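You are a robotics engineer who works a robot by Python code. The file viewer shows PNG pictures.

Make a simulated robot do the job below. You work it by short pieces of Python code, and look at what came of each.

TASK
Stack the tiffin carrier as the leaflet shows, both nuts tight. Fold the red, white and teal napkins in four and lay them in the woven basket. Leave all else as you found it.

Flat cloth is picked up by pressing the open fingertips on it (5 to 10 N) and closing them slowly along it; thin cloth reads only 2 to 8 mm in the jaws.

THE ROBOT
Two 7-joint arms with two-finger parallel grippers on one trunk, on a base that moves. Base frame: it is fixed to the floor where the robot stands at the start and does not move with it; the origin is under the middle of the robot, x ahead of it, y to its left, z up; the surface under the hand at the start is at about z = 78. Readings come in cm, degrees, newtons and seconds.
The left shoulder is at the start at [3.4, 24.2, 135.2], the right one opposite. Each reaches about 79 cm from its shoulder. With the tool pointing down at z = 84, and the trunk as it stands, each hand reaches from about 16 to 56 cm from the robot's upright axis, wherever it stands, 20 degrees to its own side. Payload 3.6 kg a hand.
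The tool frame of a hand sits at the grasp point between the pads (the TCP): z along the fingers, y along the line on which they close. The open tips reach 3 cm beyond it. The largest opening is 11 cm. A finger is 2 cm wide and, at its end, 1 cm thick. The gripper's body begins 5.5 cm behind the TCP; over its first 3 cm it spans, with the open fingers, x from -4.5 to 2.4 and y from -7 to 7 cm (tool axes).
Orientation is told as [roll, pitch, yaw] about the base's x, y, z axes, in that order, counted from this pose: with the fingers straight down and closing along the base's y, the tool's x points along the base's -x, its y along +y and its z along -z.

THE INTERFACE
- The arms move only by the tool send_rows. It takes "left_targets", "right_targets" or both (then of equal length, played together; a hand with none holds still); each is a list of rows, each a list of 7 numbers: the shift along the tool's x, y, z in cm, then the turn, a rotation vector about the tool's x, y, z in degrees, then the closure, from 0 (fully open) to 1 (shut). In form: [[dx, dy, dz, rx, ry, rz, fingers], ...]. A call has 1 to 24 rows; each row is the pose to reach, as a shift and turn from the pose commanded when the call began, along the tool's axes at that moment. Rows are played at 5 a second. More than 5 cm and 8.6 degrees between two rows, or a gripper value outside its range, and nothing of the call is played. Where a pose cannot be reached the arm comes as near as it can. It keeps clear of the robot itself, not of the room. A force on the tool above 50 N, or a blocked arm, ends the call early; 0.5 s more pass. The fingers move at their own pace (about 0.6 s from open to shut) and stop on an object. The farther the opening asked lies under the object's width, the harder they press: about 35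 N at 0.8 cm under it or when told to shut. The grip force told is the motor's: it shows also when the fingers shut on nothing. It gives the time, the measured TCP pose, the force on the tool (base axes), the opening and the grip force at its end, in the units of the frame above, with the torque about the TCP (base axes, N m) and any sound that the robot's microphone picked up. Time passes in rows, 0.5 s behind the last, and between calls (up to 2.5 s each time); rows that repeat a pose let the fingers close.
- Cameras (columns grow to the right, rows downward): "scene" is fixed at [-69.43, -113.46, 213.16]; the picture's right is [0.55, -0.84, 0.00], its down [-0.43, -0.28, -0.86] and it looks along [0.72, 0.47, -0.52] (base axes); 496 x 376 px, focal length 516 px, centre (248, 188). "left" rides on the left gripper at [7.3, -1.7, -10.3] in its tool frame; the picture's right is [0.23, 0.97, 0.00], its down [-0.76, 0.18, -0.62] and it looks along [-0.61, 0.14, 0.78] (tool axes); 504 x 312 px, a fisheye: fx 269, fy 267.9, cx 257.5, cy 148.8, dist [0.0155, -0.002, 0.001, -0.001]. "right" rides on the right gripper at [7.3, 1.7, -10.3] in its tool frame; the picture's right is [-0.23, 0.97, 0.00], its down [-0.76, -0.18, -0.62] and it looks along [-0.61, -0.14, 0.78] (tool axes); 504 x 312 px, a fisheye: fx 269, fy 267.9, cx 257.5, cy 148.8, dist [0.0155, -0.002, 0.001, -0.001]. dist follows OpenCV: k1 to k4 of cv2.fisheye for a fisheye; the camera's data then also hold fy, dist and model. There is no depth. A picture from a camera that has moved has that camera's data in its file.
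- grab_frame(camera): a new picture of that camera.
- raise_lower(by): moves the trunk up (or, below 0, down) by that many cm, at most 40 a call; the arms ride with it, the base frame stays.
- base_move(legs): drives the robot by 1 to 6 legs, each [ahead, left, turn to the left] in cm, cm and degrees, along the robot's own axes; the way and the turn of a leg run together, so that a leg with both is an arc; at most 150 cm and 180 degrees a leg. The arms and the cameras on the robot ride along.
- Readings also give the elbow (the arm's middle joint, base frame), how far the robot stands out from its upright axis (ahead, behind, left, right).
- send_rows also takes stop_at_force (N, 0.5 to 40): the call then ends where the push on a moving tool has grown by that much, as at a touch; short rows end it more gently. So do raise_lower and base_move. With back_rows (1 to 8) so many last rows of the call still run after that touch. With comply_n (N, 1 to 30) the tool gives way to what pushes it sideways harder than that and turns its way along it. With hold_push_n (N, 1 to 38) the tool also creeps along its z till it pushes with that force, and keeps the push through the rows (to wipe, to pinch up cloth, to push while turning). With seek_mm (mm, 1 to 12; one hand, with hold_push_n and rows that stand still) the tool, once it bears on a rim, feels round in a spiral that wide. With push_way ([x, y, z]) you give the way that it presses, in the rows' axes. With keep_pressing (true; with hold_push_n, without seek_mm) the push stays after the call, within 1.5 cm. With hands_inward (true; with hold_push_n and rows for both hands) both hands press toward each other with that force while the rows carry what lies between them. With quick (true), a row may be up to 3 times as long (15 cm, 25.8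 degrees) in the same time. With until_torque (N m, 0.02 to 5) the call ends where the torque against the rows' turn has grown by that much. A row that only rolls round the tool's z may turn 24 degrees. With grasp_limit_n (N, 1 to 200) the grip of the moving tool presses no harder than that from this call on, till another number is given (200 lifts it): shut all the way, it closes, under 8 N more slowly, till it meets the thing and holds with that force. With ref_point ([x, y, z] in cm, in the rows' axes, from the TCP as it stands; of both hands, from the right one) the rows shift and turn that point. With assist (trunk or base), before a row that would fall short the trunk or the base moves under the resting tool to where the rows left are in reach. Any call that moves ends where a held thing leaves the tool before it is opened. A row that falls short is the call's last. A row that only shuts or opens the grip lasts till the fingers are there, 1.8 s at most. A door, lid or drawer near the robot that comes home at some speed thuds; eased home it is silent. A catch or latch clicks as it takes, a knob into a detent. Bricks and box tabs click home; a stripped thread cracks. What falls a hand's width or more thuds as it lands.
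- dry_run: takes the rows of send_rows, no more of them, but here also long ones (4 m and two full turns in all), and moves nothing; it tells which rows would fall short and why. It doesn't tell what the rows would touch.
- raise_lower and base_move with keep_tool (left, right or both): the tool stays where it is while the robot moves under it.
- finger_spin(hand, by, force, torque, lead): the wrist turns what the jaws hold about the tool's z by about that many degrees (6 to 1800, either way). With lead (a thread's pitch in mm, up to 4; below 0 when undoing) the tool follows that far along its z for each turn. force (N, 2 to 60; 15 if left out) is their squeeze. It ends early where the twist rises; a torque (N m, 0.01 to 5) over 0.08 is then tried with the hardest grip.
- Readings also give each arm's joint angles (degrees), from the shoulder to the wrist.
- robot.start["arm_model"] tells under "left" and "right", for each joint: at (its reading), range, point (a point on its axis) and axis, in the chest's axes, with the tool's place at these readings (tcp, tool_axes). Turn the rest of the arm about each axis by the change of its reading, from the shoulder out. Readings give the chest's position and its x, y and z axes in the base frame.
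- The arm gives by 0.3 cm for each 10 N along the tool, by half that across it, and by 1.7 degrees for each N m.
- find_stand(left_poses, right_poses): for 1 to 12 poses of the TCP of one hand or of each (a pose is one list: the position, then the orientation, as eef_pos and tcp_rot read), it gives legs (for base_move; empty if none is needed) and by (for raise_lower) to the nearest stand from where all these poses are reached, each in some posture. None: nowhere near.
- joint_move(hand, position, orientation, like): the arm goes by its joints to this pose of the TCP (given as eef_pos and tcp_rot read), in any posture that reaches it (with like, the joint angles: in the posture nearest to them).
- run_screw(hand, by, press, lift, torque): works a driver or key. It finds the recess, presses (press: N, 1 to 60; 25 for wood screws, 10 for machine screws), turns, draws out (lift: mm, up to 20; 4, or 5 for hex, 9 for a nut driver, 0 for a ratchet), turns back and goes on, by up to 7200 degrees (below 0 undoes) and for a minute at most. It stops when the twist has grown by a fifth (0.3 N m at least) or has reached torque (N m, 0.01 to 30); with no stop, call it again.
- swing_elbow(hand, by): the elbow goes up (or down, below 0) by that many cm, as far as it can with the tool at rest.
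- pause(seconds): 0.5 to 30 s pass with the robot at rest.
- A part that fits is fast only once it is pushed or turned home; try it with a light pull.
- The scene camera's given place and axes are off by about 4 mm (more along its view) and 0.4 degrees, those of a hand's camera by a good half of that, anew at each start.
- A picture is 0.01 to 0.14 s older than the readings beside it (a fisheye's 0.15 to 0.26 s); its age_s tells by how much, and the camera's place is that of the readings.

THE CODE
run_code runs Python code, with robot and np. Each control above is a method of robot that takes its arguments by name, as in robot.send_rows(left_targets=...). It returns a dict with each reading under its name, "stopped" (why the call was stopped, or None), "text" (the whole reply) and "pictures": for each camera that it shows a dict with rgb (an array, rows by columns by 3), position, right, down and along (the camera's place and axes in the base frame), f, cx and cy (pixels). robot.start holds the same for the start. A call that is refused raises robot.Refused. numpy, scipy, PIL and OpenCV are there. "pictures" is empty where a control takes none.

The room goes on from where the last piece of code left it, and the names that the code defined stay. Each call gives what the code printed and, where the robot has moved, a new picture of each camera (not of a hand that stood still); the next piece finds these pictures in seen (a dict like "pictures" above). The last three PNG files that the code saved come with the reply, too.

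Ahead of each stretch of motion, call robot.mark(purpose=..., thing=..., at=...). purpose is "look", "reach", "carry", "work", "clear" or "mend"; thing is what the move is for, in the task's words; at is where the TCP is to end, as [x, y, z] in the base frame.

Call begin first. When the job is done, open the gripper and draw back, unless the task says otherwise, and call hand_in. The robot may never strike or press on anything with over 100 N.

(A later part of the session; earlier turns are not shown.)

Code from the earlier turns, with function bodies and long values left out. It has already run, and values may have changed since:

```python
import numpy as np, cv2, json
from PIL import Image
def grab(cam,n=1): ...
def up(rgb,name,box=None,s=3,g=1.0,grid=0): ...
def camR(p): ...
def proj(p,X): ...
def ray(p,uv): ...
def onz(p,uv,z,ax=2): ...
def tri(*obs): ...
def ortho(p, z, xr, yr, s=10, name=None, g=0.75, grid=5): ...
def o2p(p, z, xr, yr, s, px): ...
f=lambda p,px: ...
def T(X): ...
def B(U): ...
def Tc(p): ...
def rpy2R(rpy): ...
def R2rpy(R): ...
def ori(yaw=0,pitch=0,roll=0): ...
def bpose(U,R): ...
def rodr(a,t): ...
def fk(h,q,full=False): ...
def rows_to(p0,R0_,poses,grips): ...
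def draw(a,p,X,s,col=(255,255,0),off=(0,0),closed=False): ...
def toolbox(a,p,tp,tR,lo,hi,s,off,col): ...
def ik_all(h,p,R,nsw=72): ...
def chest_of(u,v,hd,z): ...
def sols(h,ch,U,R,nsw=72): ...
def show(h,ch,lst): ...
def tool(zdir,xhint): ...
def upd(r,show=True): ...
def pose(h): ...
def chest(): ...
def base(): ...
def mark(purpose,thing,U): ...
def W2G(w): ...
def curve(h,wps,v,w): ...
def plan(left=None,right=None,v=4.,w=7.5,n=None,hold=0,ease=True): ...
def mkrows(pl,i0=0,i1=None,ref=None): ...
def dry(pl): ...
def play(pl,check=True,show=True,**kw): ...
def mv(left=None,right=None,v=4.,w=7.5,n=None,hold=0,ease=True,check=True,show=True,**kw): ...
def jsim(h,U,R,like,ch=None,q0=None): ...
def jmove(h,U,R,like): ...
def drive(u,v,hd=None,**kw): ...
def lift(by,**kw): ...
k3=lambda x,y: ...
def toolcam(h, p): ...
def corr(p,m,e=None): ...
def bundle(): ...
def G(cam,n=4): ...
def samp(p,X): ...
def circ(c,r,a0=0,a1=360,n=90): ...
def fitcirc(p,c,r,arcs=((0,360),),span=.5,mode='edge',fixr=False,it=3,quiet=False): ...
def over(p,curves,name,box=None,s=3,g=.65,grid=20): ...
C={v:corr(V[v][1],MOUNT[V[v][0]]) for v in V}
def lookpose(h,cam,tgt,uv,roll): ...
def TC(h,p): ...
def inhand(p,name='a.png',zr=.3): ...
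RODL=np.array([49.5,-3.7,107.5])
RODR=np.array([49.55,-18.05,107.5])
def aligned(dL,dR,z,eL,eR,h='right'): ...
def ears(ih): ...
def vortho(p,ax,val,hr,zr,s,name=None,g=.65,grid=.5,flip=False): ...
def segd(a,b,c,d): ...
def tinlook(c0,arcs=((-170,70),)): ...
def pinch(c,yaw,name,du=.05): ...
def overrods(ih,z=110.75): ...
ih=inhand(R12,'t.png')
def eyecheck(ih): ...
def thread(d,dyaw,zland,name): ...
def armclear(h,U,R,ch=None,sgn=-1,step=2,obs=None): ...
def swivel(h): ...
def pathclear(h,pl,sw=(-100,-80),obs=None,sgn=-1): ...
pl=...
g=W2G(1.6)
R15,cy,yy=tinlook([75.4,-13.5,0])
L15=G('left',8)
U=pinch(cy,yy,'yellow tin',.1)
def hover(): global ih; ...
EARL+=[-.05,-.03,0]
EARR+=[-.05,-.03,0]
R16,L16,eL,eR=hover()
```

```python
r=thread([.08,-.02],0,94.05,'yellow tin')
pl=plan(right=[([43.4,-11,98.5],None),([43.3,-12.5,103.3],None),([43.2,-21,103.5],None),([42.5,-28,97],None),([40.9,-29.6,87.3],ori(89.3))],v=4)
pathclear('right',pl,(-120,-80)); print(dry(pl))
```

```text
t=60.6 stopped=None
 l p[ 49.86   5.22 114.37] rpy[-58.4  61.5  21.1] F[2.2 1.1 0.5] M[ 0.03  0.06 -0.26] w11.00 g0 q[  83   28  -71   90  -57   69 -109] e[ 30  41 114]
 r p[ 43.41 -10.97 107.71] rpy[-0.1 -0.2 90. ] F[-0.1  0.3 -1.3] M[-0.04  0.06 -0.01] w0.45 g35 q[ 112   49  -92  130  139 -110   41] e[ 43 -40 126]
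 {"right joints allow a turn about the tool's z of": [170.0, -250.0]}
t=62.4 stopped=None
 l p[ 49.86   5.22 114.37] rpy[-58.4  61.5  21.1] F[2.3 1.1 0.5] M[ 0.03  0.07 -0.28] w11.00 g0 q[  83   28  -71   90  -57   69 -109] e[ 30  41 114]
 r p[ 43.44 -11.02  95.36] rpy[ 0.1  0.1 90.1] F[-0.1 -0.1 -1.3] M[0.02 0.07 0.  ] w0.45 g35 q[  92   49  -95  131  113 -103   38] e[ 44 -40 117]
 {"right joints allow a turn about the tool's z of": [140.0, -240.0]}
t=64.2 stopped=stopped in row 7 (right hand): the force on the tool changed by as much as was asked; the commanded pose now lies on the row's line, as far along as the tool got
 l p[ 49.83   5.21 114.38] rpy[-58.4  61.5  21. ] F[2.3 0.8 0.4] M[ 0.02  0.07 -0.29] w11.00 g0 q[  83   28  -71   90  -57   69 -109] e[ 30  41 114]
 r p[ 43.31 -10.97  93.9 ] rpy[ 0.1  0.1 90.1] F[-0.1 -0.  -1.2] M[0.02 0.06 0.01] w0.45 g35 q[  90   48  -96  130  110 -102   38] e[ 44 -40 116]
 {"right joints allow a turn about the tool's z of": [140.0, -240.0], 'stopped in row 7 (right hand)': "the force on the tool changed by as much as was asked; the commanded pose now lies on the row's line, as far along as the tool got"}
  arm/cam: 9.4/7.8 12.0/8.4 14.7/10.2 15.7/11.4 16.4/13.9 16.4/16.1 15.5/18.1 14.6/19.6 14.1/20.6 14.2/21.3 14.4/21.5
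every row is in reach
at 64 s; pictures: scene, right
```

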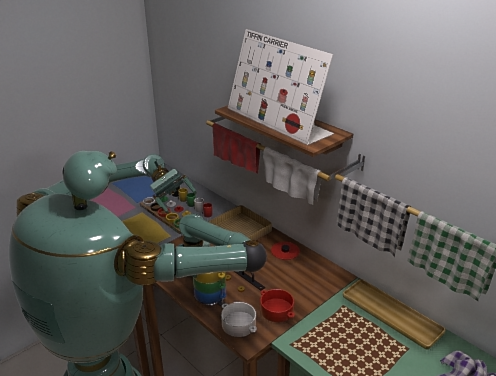

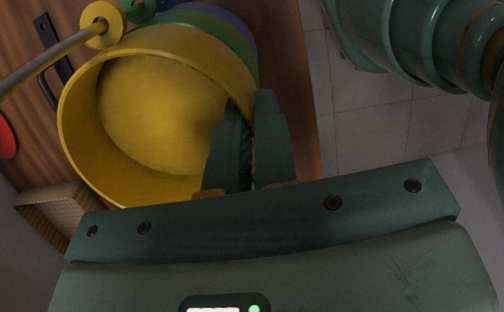

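```python
mark('clear','yellow tin',[43.3,-11,98.5])
r=mv(right=[(None,None,W2G(1.8))],n=1,check=False,show=False)
mark('reach','white tin',[40.9,-29.6,87.3])
r=mv(right=[([43.3,-11,98.5],None),([43,-12,103.8],None),([42.8,-21,104],None),([42,-28,97],None),([40.9,-29.6,87.3],ori(89.3))],v=4)
R17,cw,yw=tinlook([46.7,-29.6,-.7])
```

```text
t=67.4 stopped=None
 l p[ 49.84   5.2  114.38] rpy[-58.3  61.5  21.1] F[2.5 0.9 0.4] M[ 0.03  0.07 -0.3 ] w11.00 g0 q[  83   28  -71   90  -57   69 -109] e[ 30  41 114]
 r p[ 40.83 -29.65  87.29] rpy[-0.1 -0.  89.6] F[-0.1 -0.1  0.1] M[0.01 0.   0.01] w1.85 g0 q[  79   86 -103  135   89  -82    2] e[ 28 -53 118]
 {"right joints allow a turn about the tool's z of": [170.0, -170.0]}
  circle [ 46.67 -29.46  82.48] r 5.863 inl 56/60
  circle [ 46.5  -36.61  81.23] r 1.250 inl 41/41
  yaw -1.35 dist 7.15
at 67 s; pictures: scene, right, a.png
```

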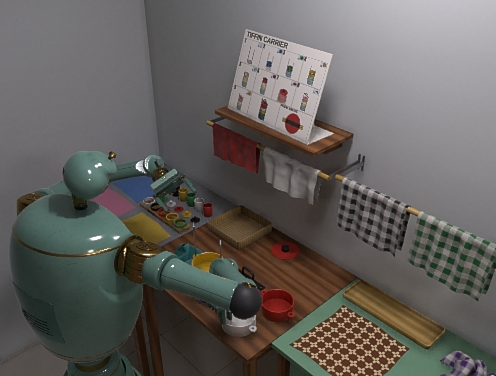

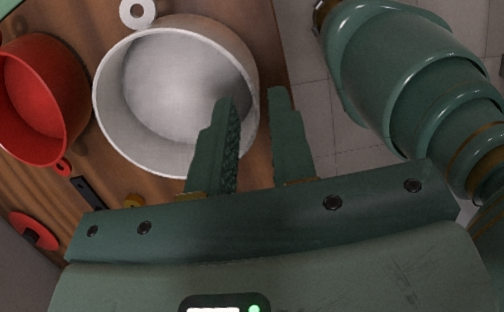

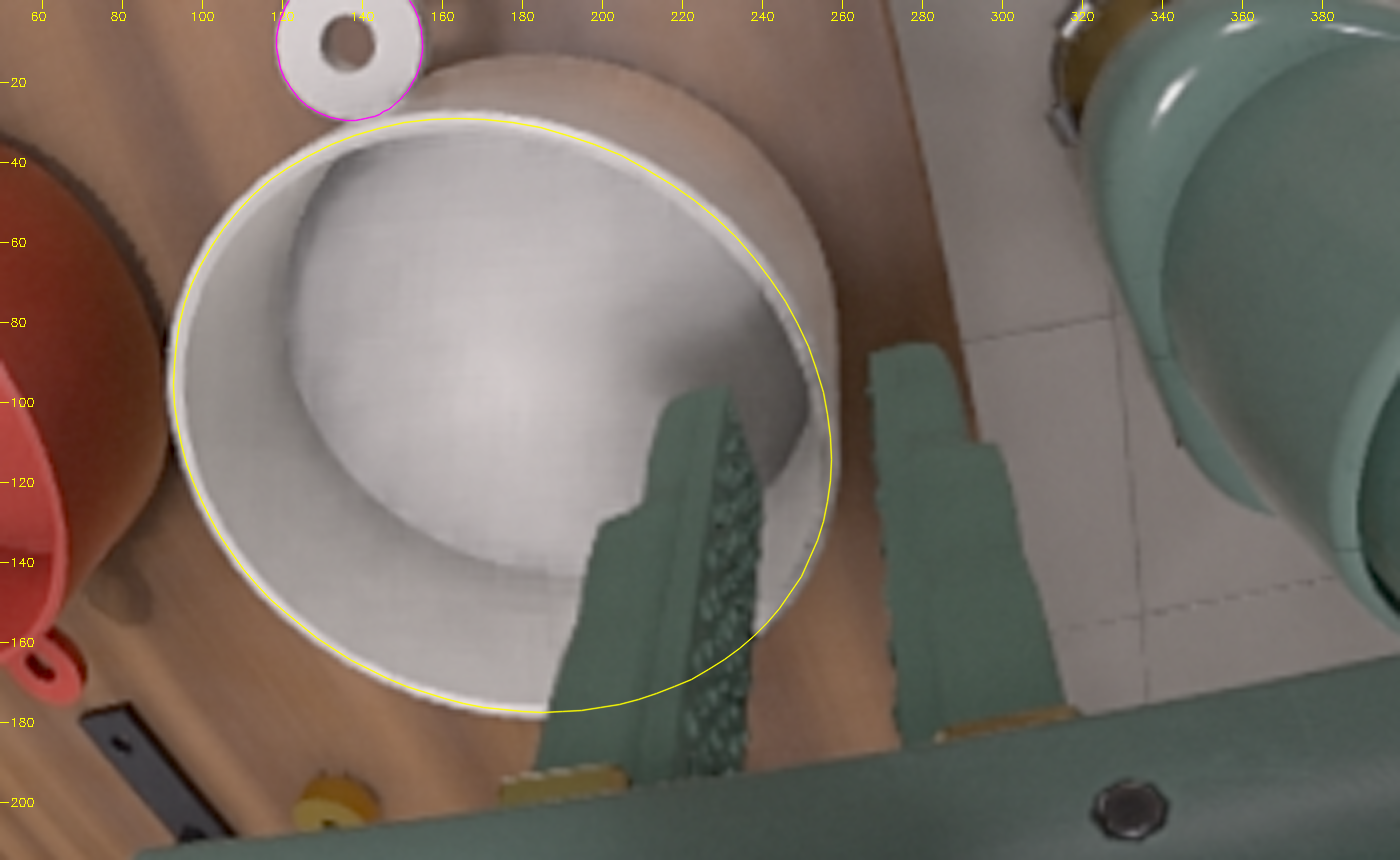

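```python
U=pinch(cw,yw,'white tin',.1)
mark('carry','white tin',[43.4,-11.0,110.75])
r=mv(right=[(U+[.2,-.4,6],None),([44,-30.5,98],None),([45,-29,111.5],ori(90)),([45,-22,115.2],None),([44,-11.1,114.8],None)],v=4)
EARL+=[.03,-.01,0]; EARR+=[.03,-.01,0]
R18,L18,eL,eR=hover()
```

```text
t=71.1 stopped=None
 l p[ 49.83   5.22 114.38] rpy[-58.4  61.5  21. ] F[2.4 1.1 0.4] M[ 0.01  0.08 -0.3 ] w11.00 g0 q[  83   28  -71   90  -57   69 -109] e[ 30  41 114]
 r p[ 41.   -29.28  82.91] rpy[ 0.2 -0.1 88.5] F[-0.7  0.   1.4] M[0.   0.11 0.  ] w0.45 g35 q[  74   81 -106  130   81  -75    2] e[ 30 -52 116]
 {"right joints allow a turn about the tool's z of": [170.0, -170.0]}
t=74.3 stopped=None
 l p[ 49.85   5.19 114.38] rpy[-58.3  61.5  21. ] F[2.1 0.9 0.6] M[ 0.05  0.06 -0.27] w11.00 g0 q[  83   28  -71   90  -57   69 -109] e[ 30  41 114]
 r p[ 43.9  -11.12 114.73] rpy[-0.1  0.  89.7] F[-0.5 -0.1 -1.4] M[0.01 0.02 0.  ] w0.45 g36 q[ 116   47  -82  124  156 -124   47] e[ 43 -39 128]
 {"right joints allow a turn about the tool's z of": [180.0, -230.0]}
  circle [-0.06 -5.73 -0.27] r 5.858 inl 40/49
  circle [ 7.08 -5.9   0.98] r 1.270 inl 41/43
  circle [ 7.07 -5.92  0.98] r 1.246 inl 60/60
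  circle [ 7.07 -5.92  0.98] r 0.469 inl 43/43
  ear dist 7.13 yaw -1.57
[ 43.43 -10.86 110.21] 88.60435782372836
t=75.5 stopped=None
 l p[ 49.86   5.22 114.38] rpy[-58.4  61.5  21. ] F[2.4 0.9 0.6] M[ 0.05  0.06 -0.3 ] w11.00 g0 q[  83   28  -71   90  -57   69 -109] e[ 30  41 114]
 r p[ 43.4  -10.81 110.26] rpy[-0.1  0.3 88.9] F[ 0.  -0.1 -1.4] M[0.02 0.08 0.  ] w0.45 g35 q[ 110   48  -83  129  147 -120   48] e[ 44 -39 125]
 {"right joints allow a turn about the tool's z of": [170.0, -240.0]}
 ears [ 49.07  -3.73 109.25] [ 49.19 -18.   109.32]
  circle [ 49.47  -3.74 109.9 ] r 1.250 inl 87/90
at 75 s; pictures: scene, right, t.png, a.png
```

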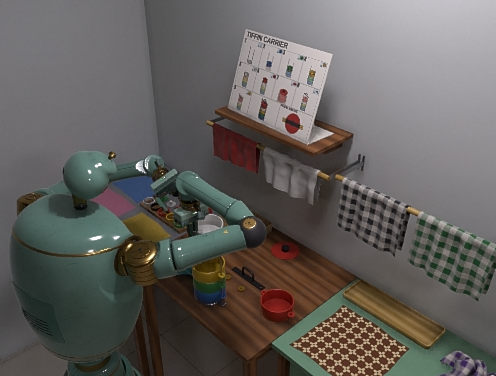

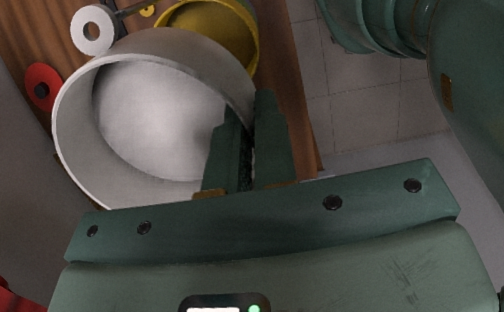

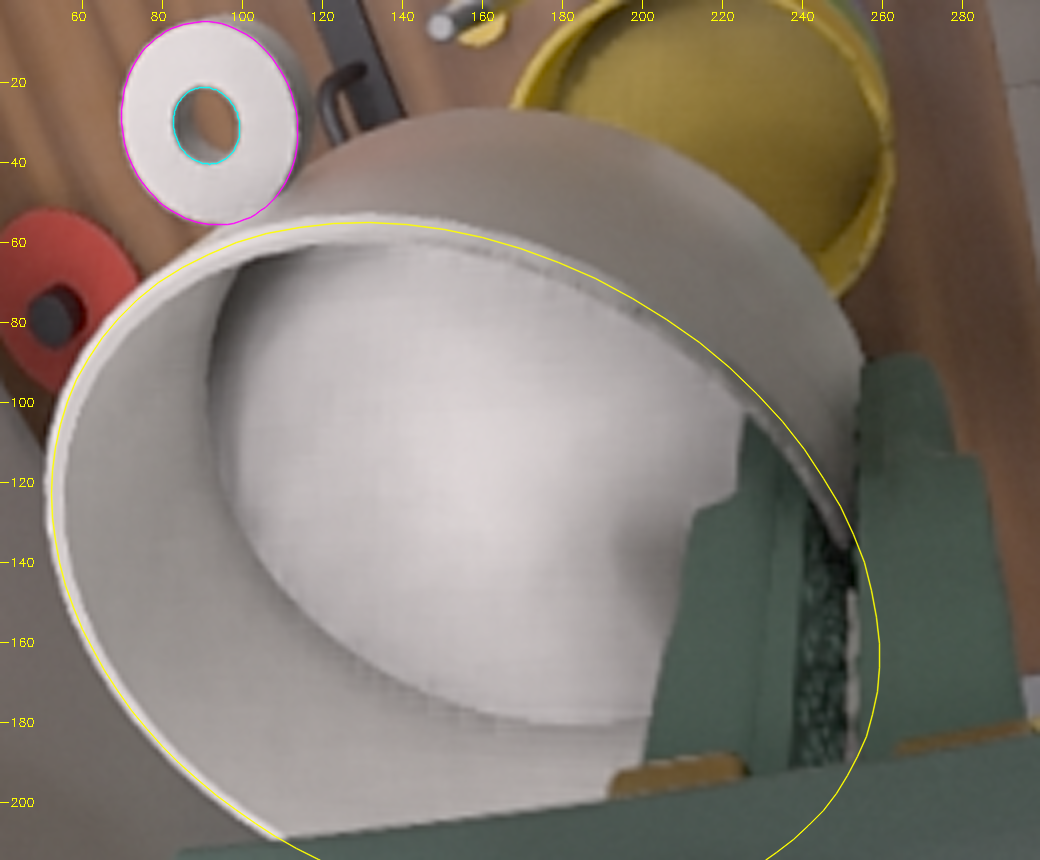

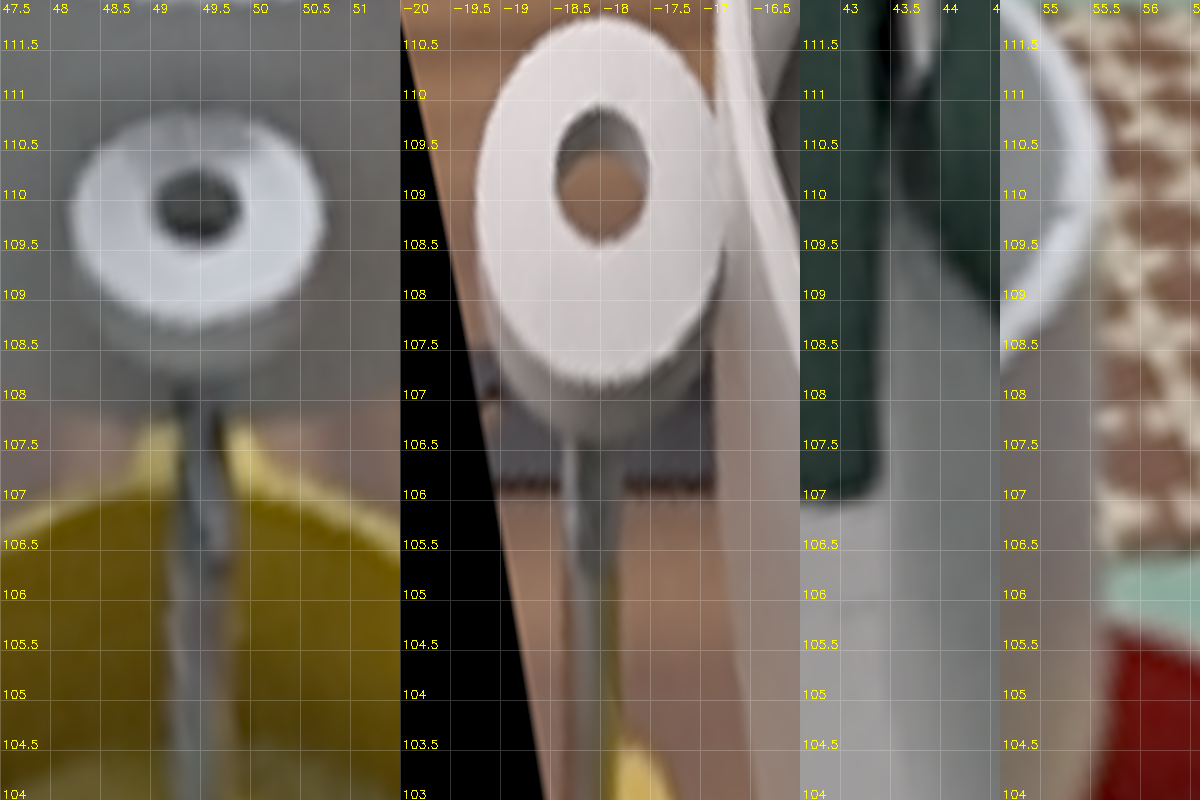

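```python
r=thread([.02,-.1],0,98.1,'white tin')
pl=plan(right=[([43.4,-11,103.3],None),([44.5,-13,106.5],None),([50,-24,112],None),([55,-31,100],None),([55.8,-33.6,87.3],ori(86.2))],v=4)
print(dry(pl))
R19=G('right',4); up(R19['rgb'],'a.png',s=2.5)
```

```text
t=77.0 stopped=None
 l p[ 49.85   5.2  114.38] rpy[-58.4  61.5  21. ] F[2.3 0.8 0.6] M[ 0.04  0.07 -0.29] w11.00 g0 q[  83   28  -71   90  -57   69 -109] e[ 30  41 114]
 r p[ 43.47 -10.92 107.67] rpy[-0.2 -0.2 88.9] F[ 0.1 -0.1 -1.3] M[0.02 0.1  0.01] w0.45 g35 q[ 105   48  -84  130  141 -118   47] e[ 44 -40 123]
 {"right joints allow a turn about the tool's z of": [170.0, -250.0]}
t=78.4 stopped=None
 l p[ 49.85   5.22 114.39] rpy[-58.4  61.5  21. ] F[2.5 0.8 0.4] M[ 0.03  0.09 -0.32] w11.00 g0 q[  84   28  -71   90  -57   69 -109] e[ 30  41 114]
 r p[ 43.37 -10.92  99.46] rpy[ 0.  -0.3 88.9] F[ 0.  -0.2 -1.5] M[0.02 0.1  0.  ] w0.45 g35 q[  90   49  -85  132  123 -113   44] e[ 44 -40 117]
 {"right joints allow a turn about the tool's z of": [150.0, -250.0]}
t=80.2 stopped=stopped in row 7 (right hand): the force on the tool changed by as much as was asked; the commanded pose now lies on the row's line, as far along as the tool got
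 l p[ 49.84   5.21 114.38] rpy[-58.4  61.5  21. ] F[2.4 0.7 0.3] M[ 0.    0.07 -0.32] w11.00 g0 q[  84   28  -71   90  -57   69 -109] e[ 30  41 114]
 r p[ 43.44 -10.94  98.03] rpy[ 0.1  0.2 88.9] F[-0.1 -0.  -1.1] M[0.01 0.06 0.  ] w0.45 g35 q[  88   49  -86  132  120 -113   44] e[ 44 -40 116]
 {"right joints allow a turn about the tool's z of": [140.0, -240.0], 'stopped in row 7 (right hand)': "the force on the tool changed by as much as was asked; the commanded pose now lies on the row's line, as far along as the tool got"}
every row is in reach
at 80 s; pictures: scene, right, a.png
```

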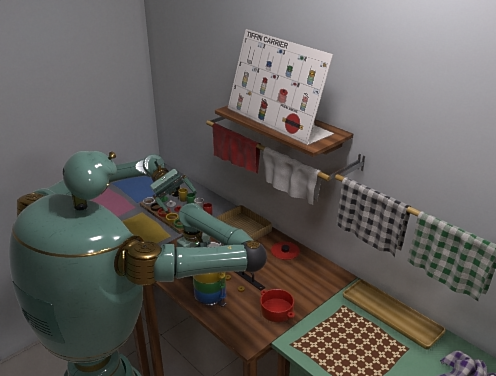

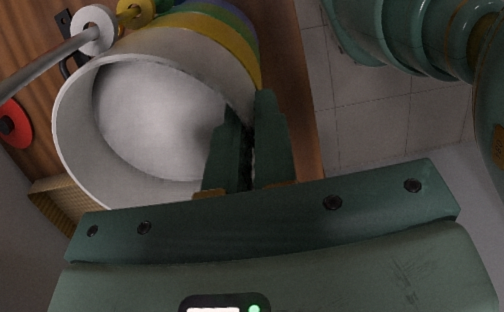

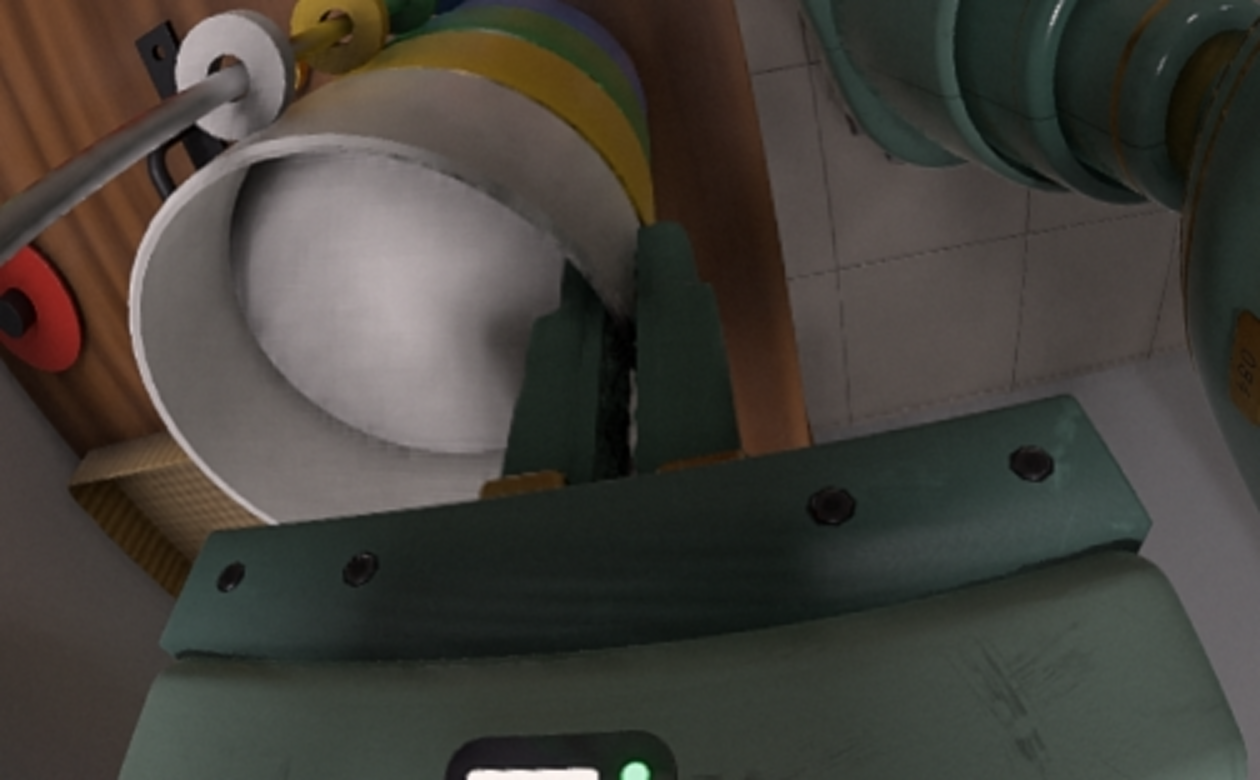

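```python
mark('clear','white tin',[43.4,-11,103])
r=mv(right=[(None,None,W2G(1.8))],n=1,check=False,show=False)
mark('reach','red tin',[55.8,-33.6,87.3])
r=mv(right=[([43.4,-11,102.3],None),([43.3,-13,104.5],None),([43.6,-23,104],None),([49,-31,96],None),([55.8,-33.6,87.3],ori(86.2))],v=4)
R20,cr,yr=tinlook([61.6,-34,-3.8])
```

```text
t=83.9 stopped=None
 l p[ 49.84   5.2  114.38] rpy[-58.3  61.5  21.1] F[2.6 0.7 0.4] M[ 0.02  0.08 -0.33] w11.00 g0 q[  84   28  -71   90  -57   69 -109] e[ 30  41 114]
 r p[ 55.75 -33.67  87.29] rpy[-0.1  0.  86.2] F[-0.1 -0.1  0.1] M[ 0.02 -0.01  0.  ] w1.85 g0 q[ 73  74 -85 102 104 -86 -19] e[ 34 -50 115]
 {"right joints allow a turn about the tool's z of": [190.0, -150.0]}
  circle [ 61.36 -33.83  82.99] r 5.859 inl 53/60
  circle [ 60.9  -41.01  81.74] r 1.250 inl 42/42
  yaw -3.68 dist 7.20
at 84 s; pictures: scene, right, a.png
```

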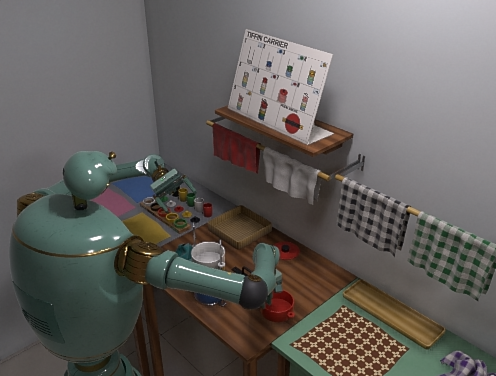

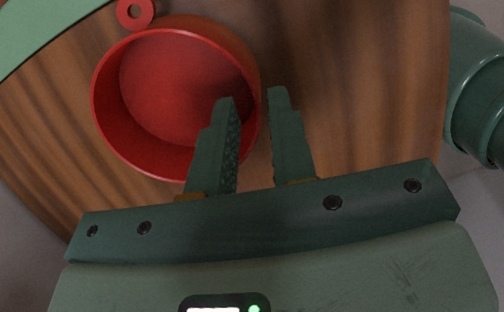

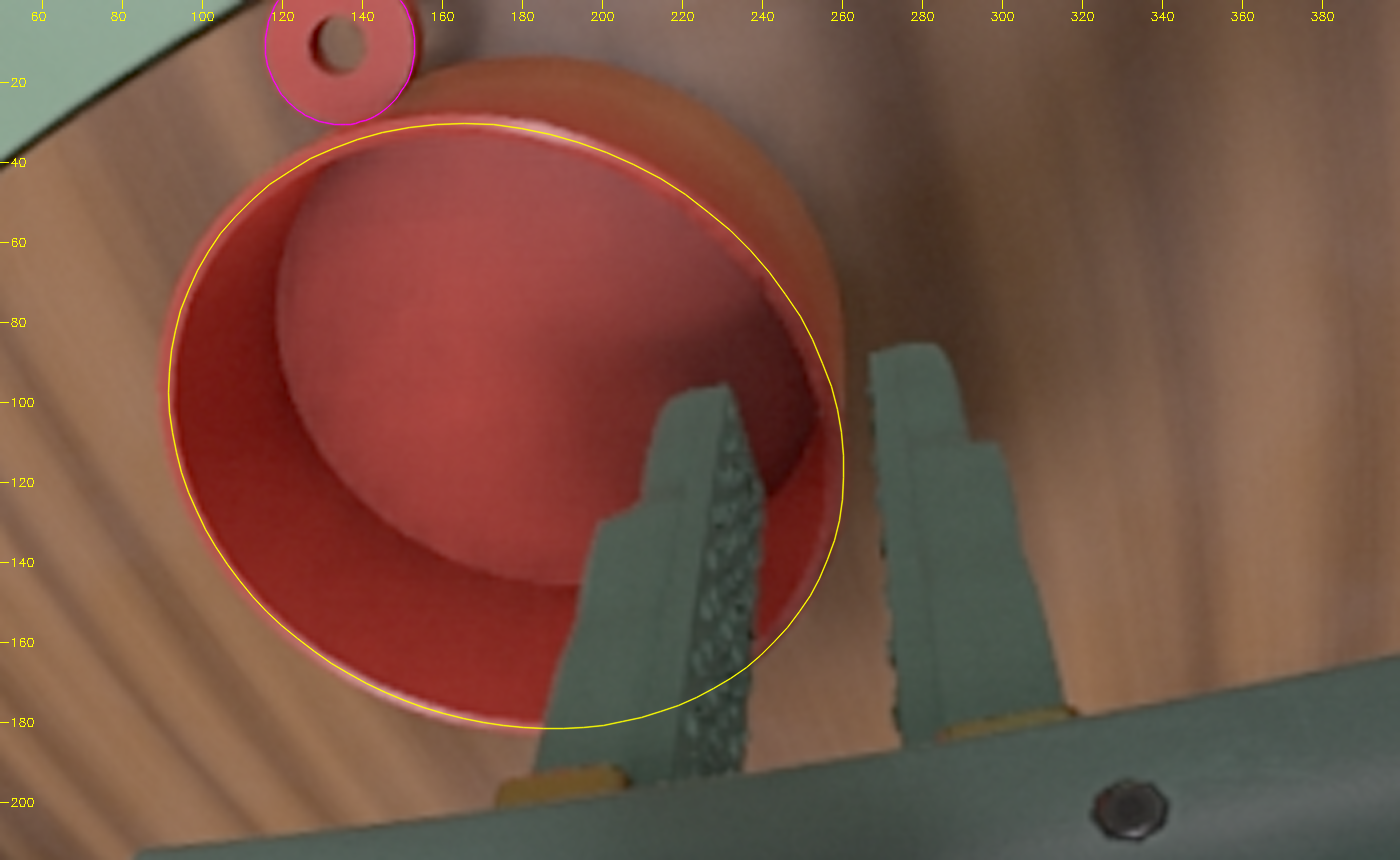

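```python
U=pinch(cr,yr,'red tin',.1)
mark('carry','red tin',[43.4,-11.0,110.75])
r=mv(right=[(U+[0,0,5],None),([54.5,-31.5,101],ori(88)),([52.5,-25,113],ori(90)),([49,-16,115.2],None),([44.5,-11.1,114.8],None)],v=4)
R21,L21,eL,eR=hover()
```

```text
t=86.8 stopped=None
 l p[ 49.85   5.21 114.38] rpy[-58.4  61.5  21. ] F[2.6 0.7 0.5] M[ 0.03  0.08 -0.34] w11.00 g0 q[  84   28  -71   90  -57   69 -109] e[ 30  41 114]
 r p[ 55.55 -33.46  83.38] rpy[ 0.  -0.1 86.2] F[0.7 0.1 0.9] M[-0.03  0.03  0.  ] w0.45 g35 q[ 69  71 -86  98 100 -80 -20] e[ 34 -49 114]
 {"right joints allow a turn about the tool's z of": [190.0, -150.0]}
t=90.1 stopped=None
 l p[ 49.86   5.18 114.37] rpy[-58.3  61.5  21. ] F[2.7 0.9 0.5] M[ 0.02  0.08 -0.33] w11.00 g0 q[  84   28  -71   90  -57   69 -109] e[ 30  41 114]
 r p[ 44.68 -11.06 114.78] rpy[ 0.3  0.3 89.8] F[-0.1 -0.2 -1.3] M[ 0.03  0.06 -0.01] w0.44 g35 q[ 118   47  -85  123  156 -123   44] e[ 43 -39 128]
 {"right joints allow a turn about the tool's z of": [180.0, -230.0]}
  circle [-0.11 -5.62  0.32] r 5.860 inl 34/49
  circle [ 7.09 -5.87  1.57] r 1.270 inl 39/43
  circle [ 7.07 -5.9   1.57] r 1.242 inl 58/58
  circle [ 7.07 -5.92  1.57] r 0.488 inl 43/43
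  ear dist 7.19 yaw -2.17
[ 43.53 -10.86 110.79] 87.99755374001353
t=91.3 stopped=None
 l p[ 49.86   5.22 114.37] rpy[-58.4  61.5  21.1] F[2.4 0.9 0.2] M[-0.01  0.08 -0.3 ] w11.00 g0 q[  84   28  -71   90  -57   69 -109] e[ 30  41 114]
 r p[ 43.49 -10.84 110.84] rpy[ 0.1 -0.2 88.1] F[-0.3 -0.1 -1.4] M[0.01 0.05 0.02] w0.44 g35 q[ 113   48  -86  128  147 -118   46] e[ 43 -40 126]
 {"right joints allow a turn about the tool's z of": [170.0, -240.0]}
 ears [ 49.07  -3.72 109.29] [ 49.14 -18.09 109.24]
  circle [ 49.63  -3.73 109.94] r 1.250 inl 77/90
at 91 s; pictures: scene, right, t.png, a.png
```

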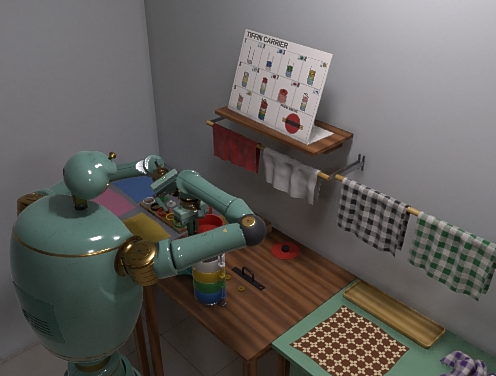

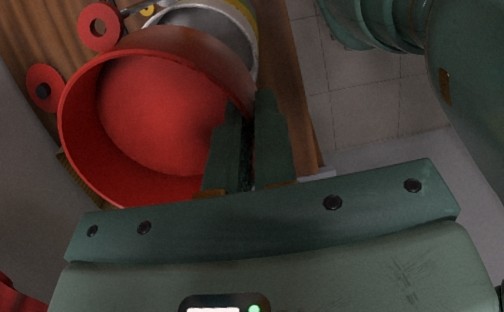

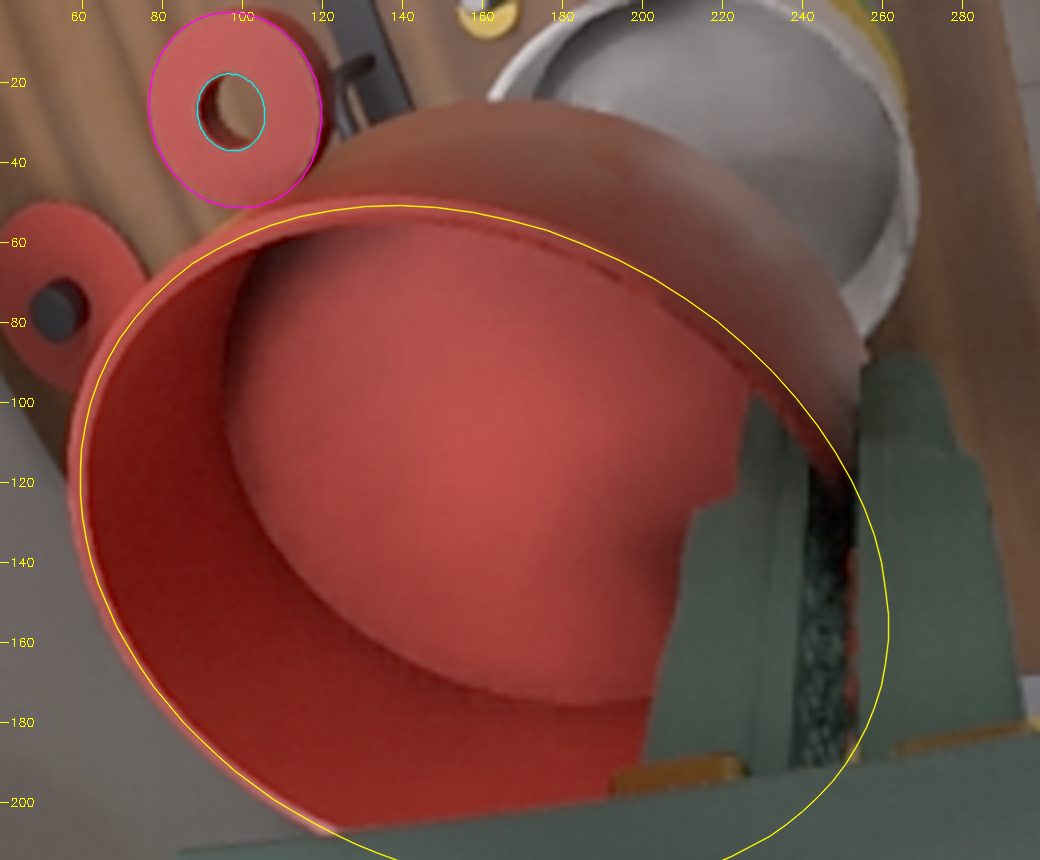

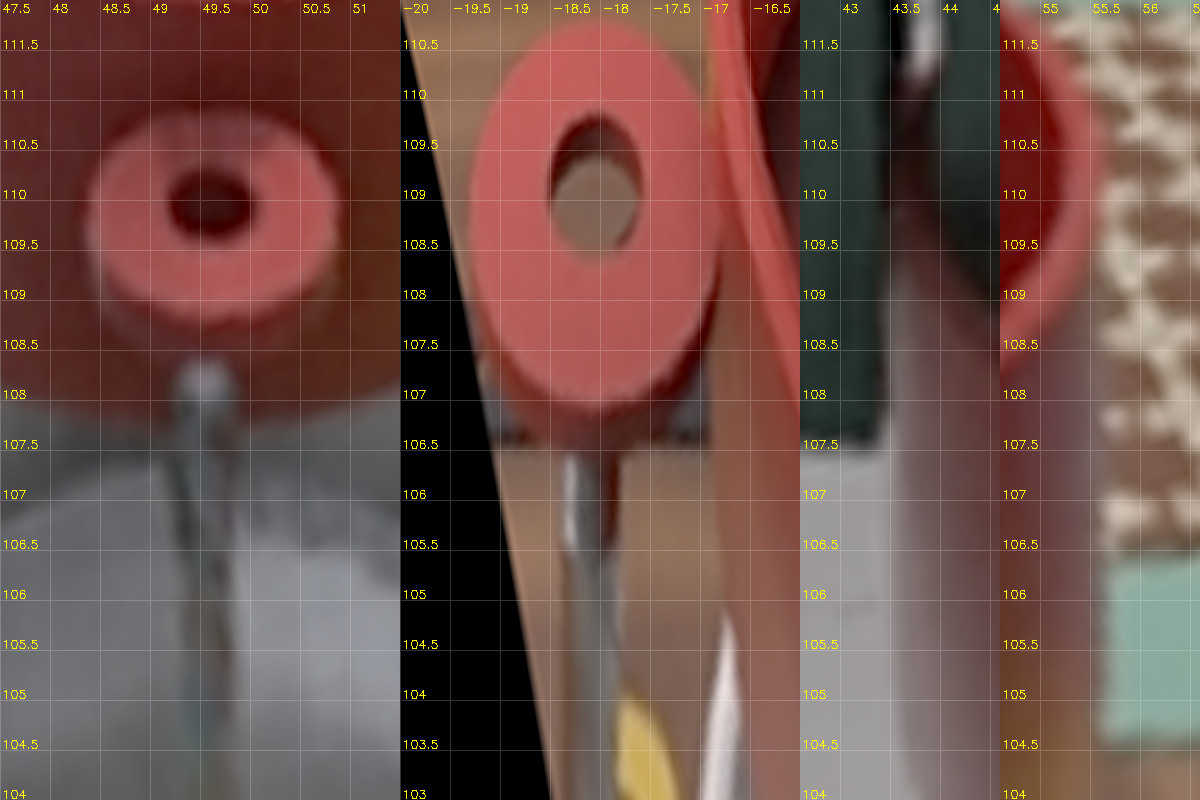

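```python
r=thread([-.02,-.09],.55,103.45,'red tin')
R22=G('right',4); L22=G('left',8); up(R22['rgb'],'a.png',s=2.5); up(L22['rgb'],'b.png',(170,30,340,200),6,.7,10)
k4=lambda x,y:(x/4+50-.5,y/4-.5)
print('knob top',tri((R15,k4(52,588)),(R21 if False else R16,(43,84.5))))
a=ortho(R15,80.2,(80,96),(-21,-5),40,None,grid=1);b=ortho(C['R3'],80.2,(80,96),(-21,-5),40,None,grid=1);c_=ortho(R16,80.2,(80,96),(-21,-5),40,None,grid=1);d=ortho(C['R2'],80.2,(80,96),(-21,-5),40,None,grid=1)
Image.fromarray(np.vstack([np.hstack([a,b]),np.hstack([c_,d])])).save('c.png')
```

```text
t=93.0 stopped=None
 l p[ 49.87   5.23 114.37] rpy[-58.4  61.5  21. ] F[2.5 1.  0.1] M[-0.03  0.08 -0.31] w11.00 g0 q[  84   28  -71   90  -57   69 -109] e[ 30  41 114]
 r p[ 43.54 -10.88 107.65] rpy[-0.1  0.1 88.7] F[-0.2 -0.  -1.6] M[-0.01  0.07  0.  ] w0.44 g35 q[ 108   48  -86  130  140 -115   46] e[ 43 -40 124]
 {"right joints allow a turn about the tool's z of": [170.0, -250.0]}
t=93.8 stopped=None
 l p[ 49.85   5.2  114.38] rpy[-58.4  61.5  21.1] F[2.4 1.  0.4] M[ 0.    0.07 -0.3 ] w11.00 g0 q[  84   28  -71   90  -57   69 -109] e[ 30  41 114]
 r p[ 43.46 -11.   104.8 ] rpy[-0.1  0.  88.7] F[-0.2 -0.3 -1.4] M[ 0.04  0.05 -0.01] w0.45 g35 q[ 103   49  -87  132  134 -113   45] e[ 44 -40 122]
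 {"right joints allow a turn about the tool's z of": [160.0, -250.0]}
t=95.5 stopped=stopped in row 6 (right hand): the force on the tool changed by as much as was asked; the commanded pose now lies on the row's line, as far along as the tool got
 l p[ 49.84   5.21 114.37] rpy[-58.4  61.5  21. ] F[2.7 0.9 0.5] M[ 0.03  0.07 -0.35] w11.00 g0 q[  84   28  -71   90  -57   69 -109] e[ 30  41 114]
 r p[ 43.41 -10.92 103.42] rpy[-0.1  0.  88.7] F[-0.4 -0.2 -1.5] M[ 0.02  0.04 -0.01] w0.45 g35 q[ 101   49  -88  132  131 -112   44] e[ 44 -40 121]
 {"right joints allow a turn about the tool's z of": [160.0, -250.0], 'stopped in row 6 (right hand)': "the force on the tool changed by as much as was asked; the commanded pose now lies on the row's line, as far along as the tool got"}
knob top (array([ 86.72, -12.89,  81.27]), [[5.9, -2.6], [-2.7, 1.0]])
at 95 s; pictures: scene, right, a.png, b.png, c.png
```

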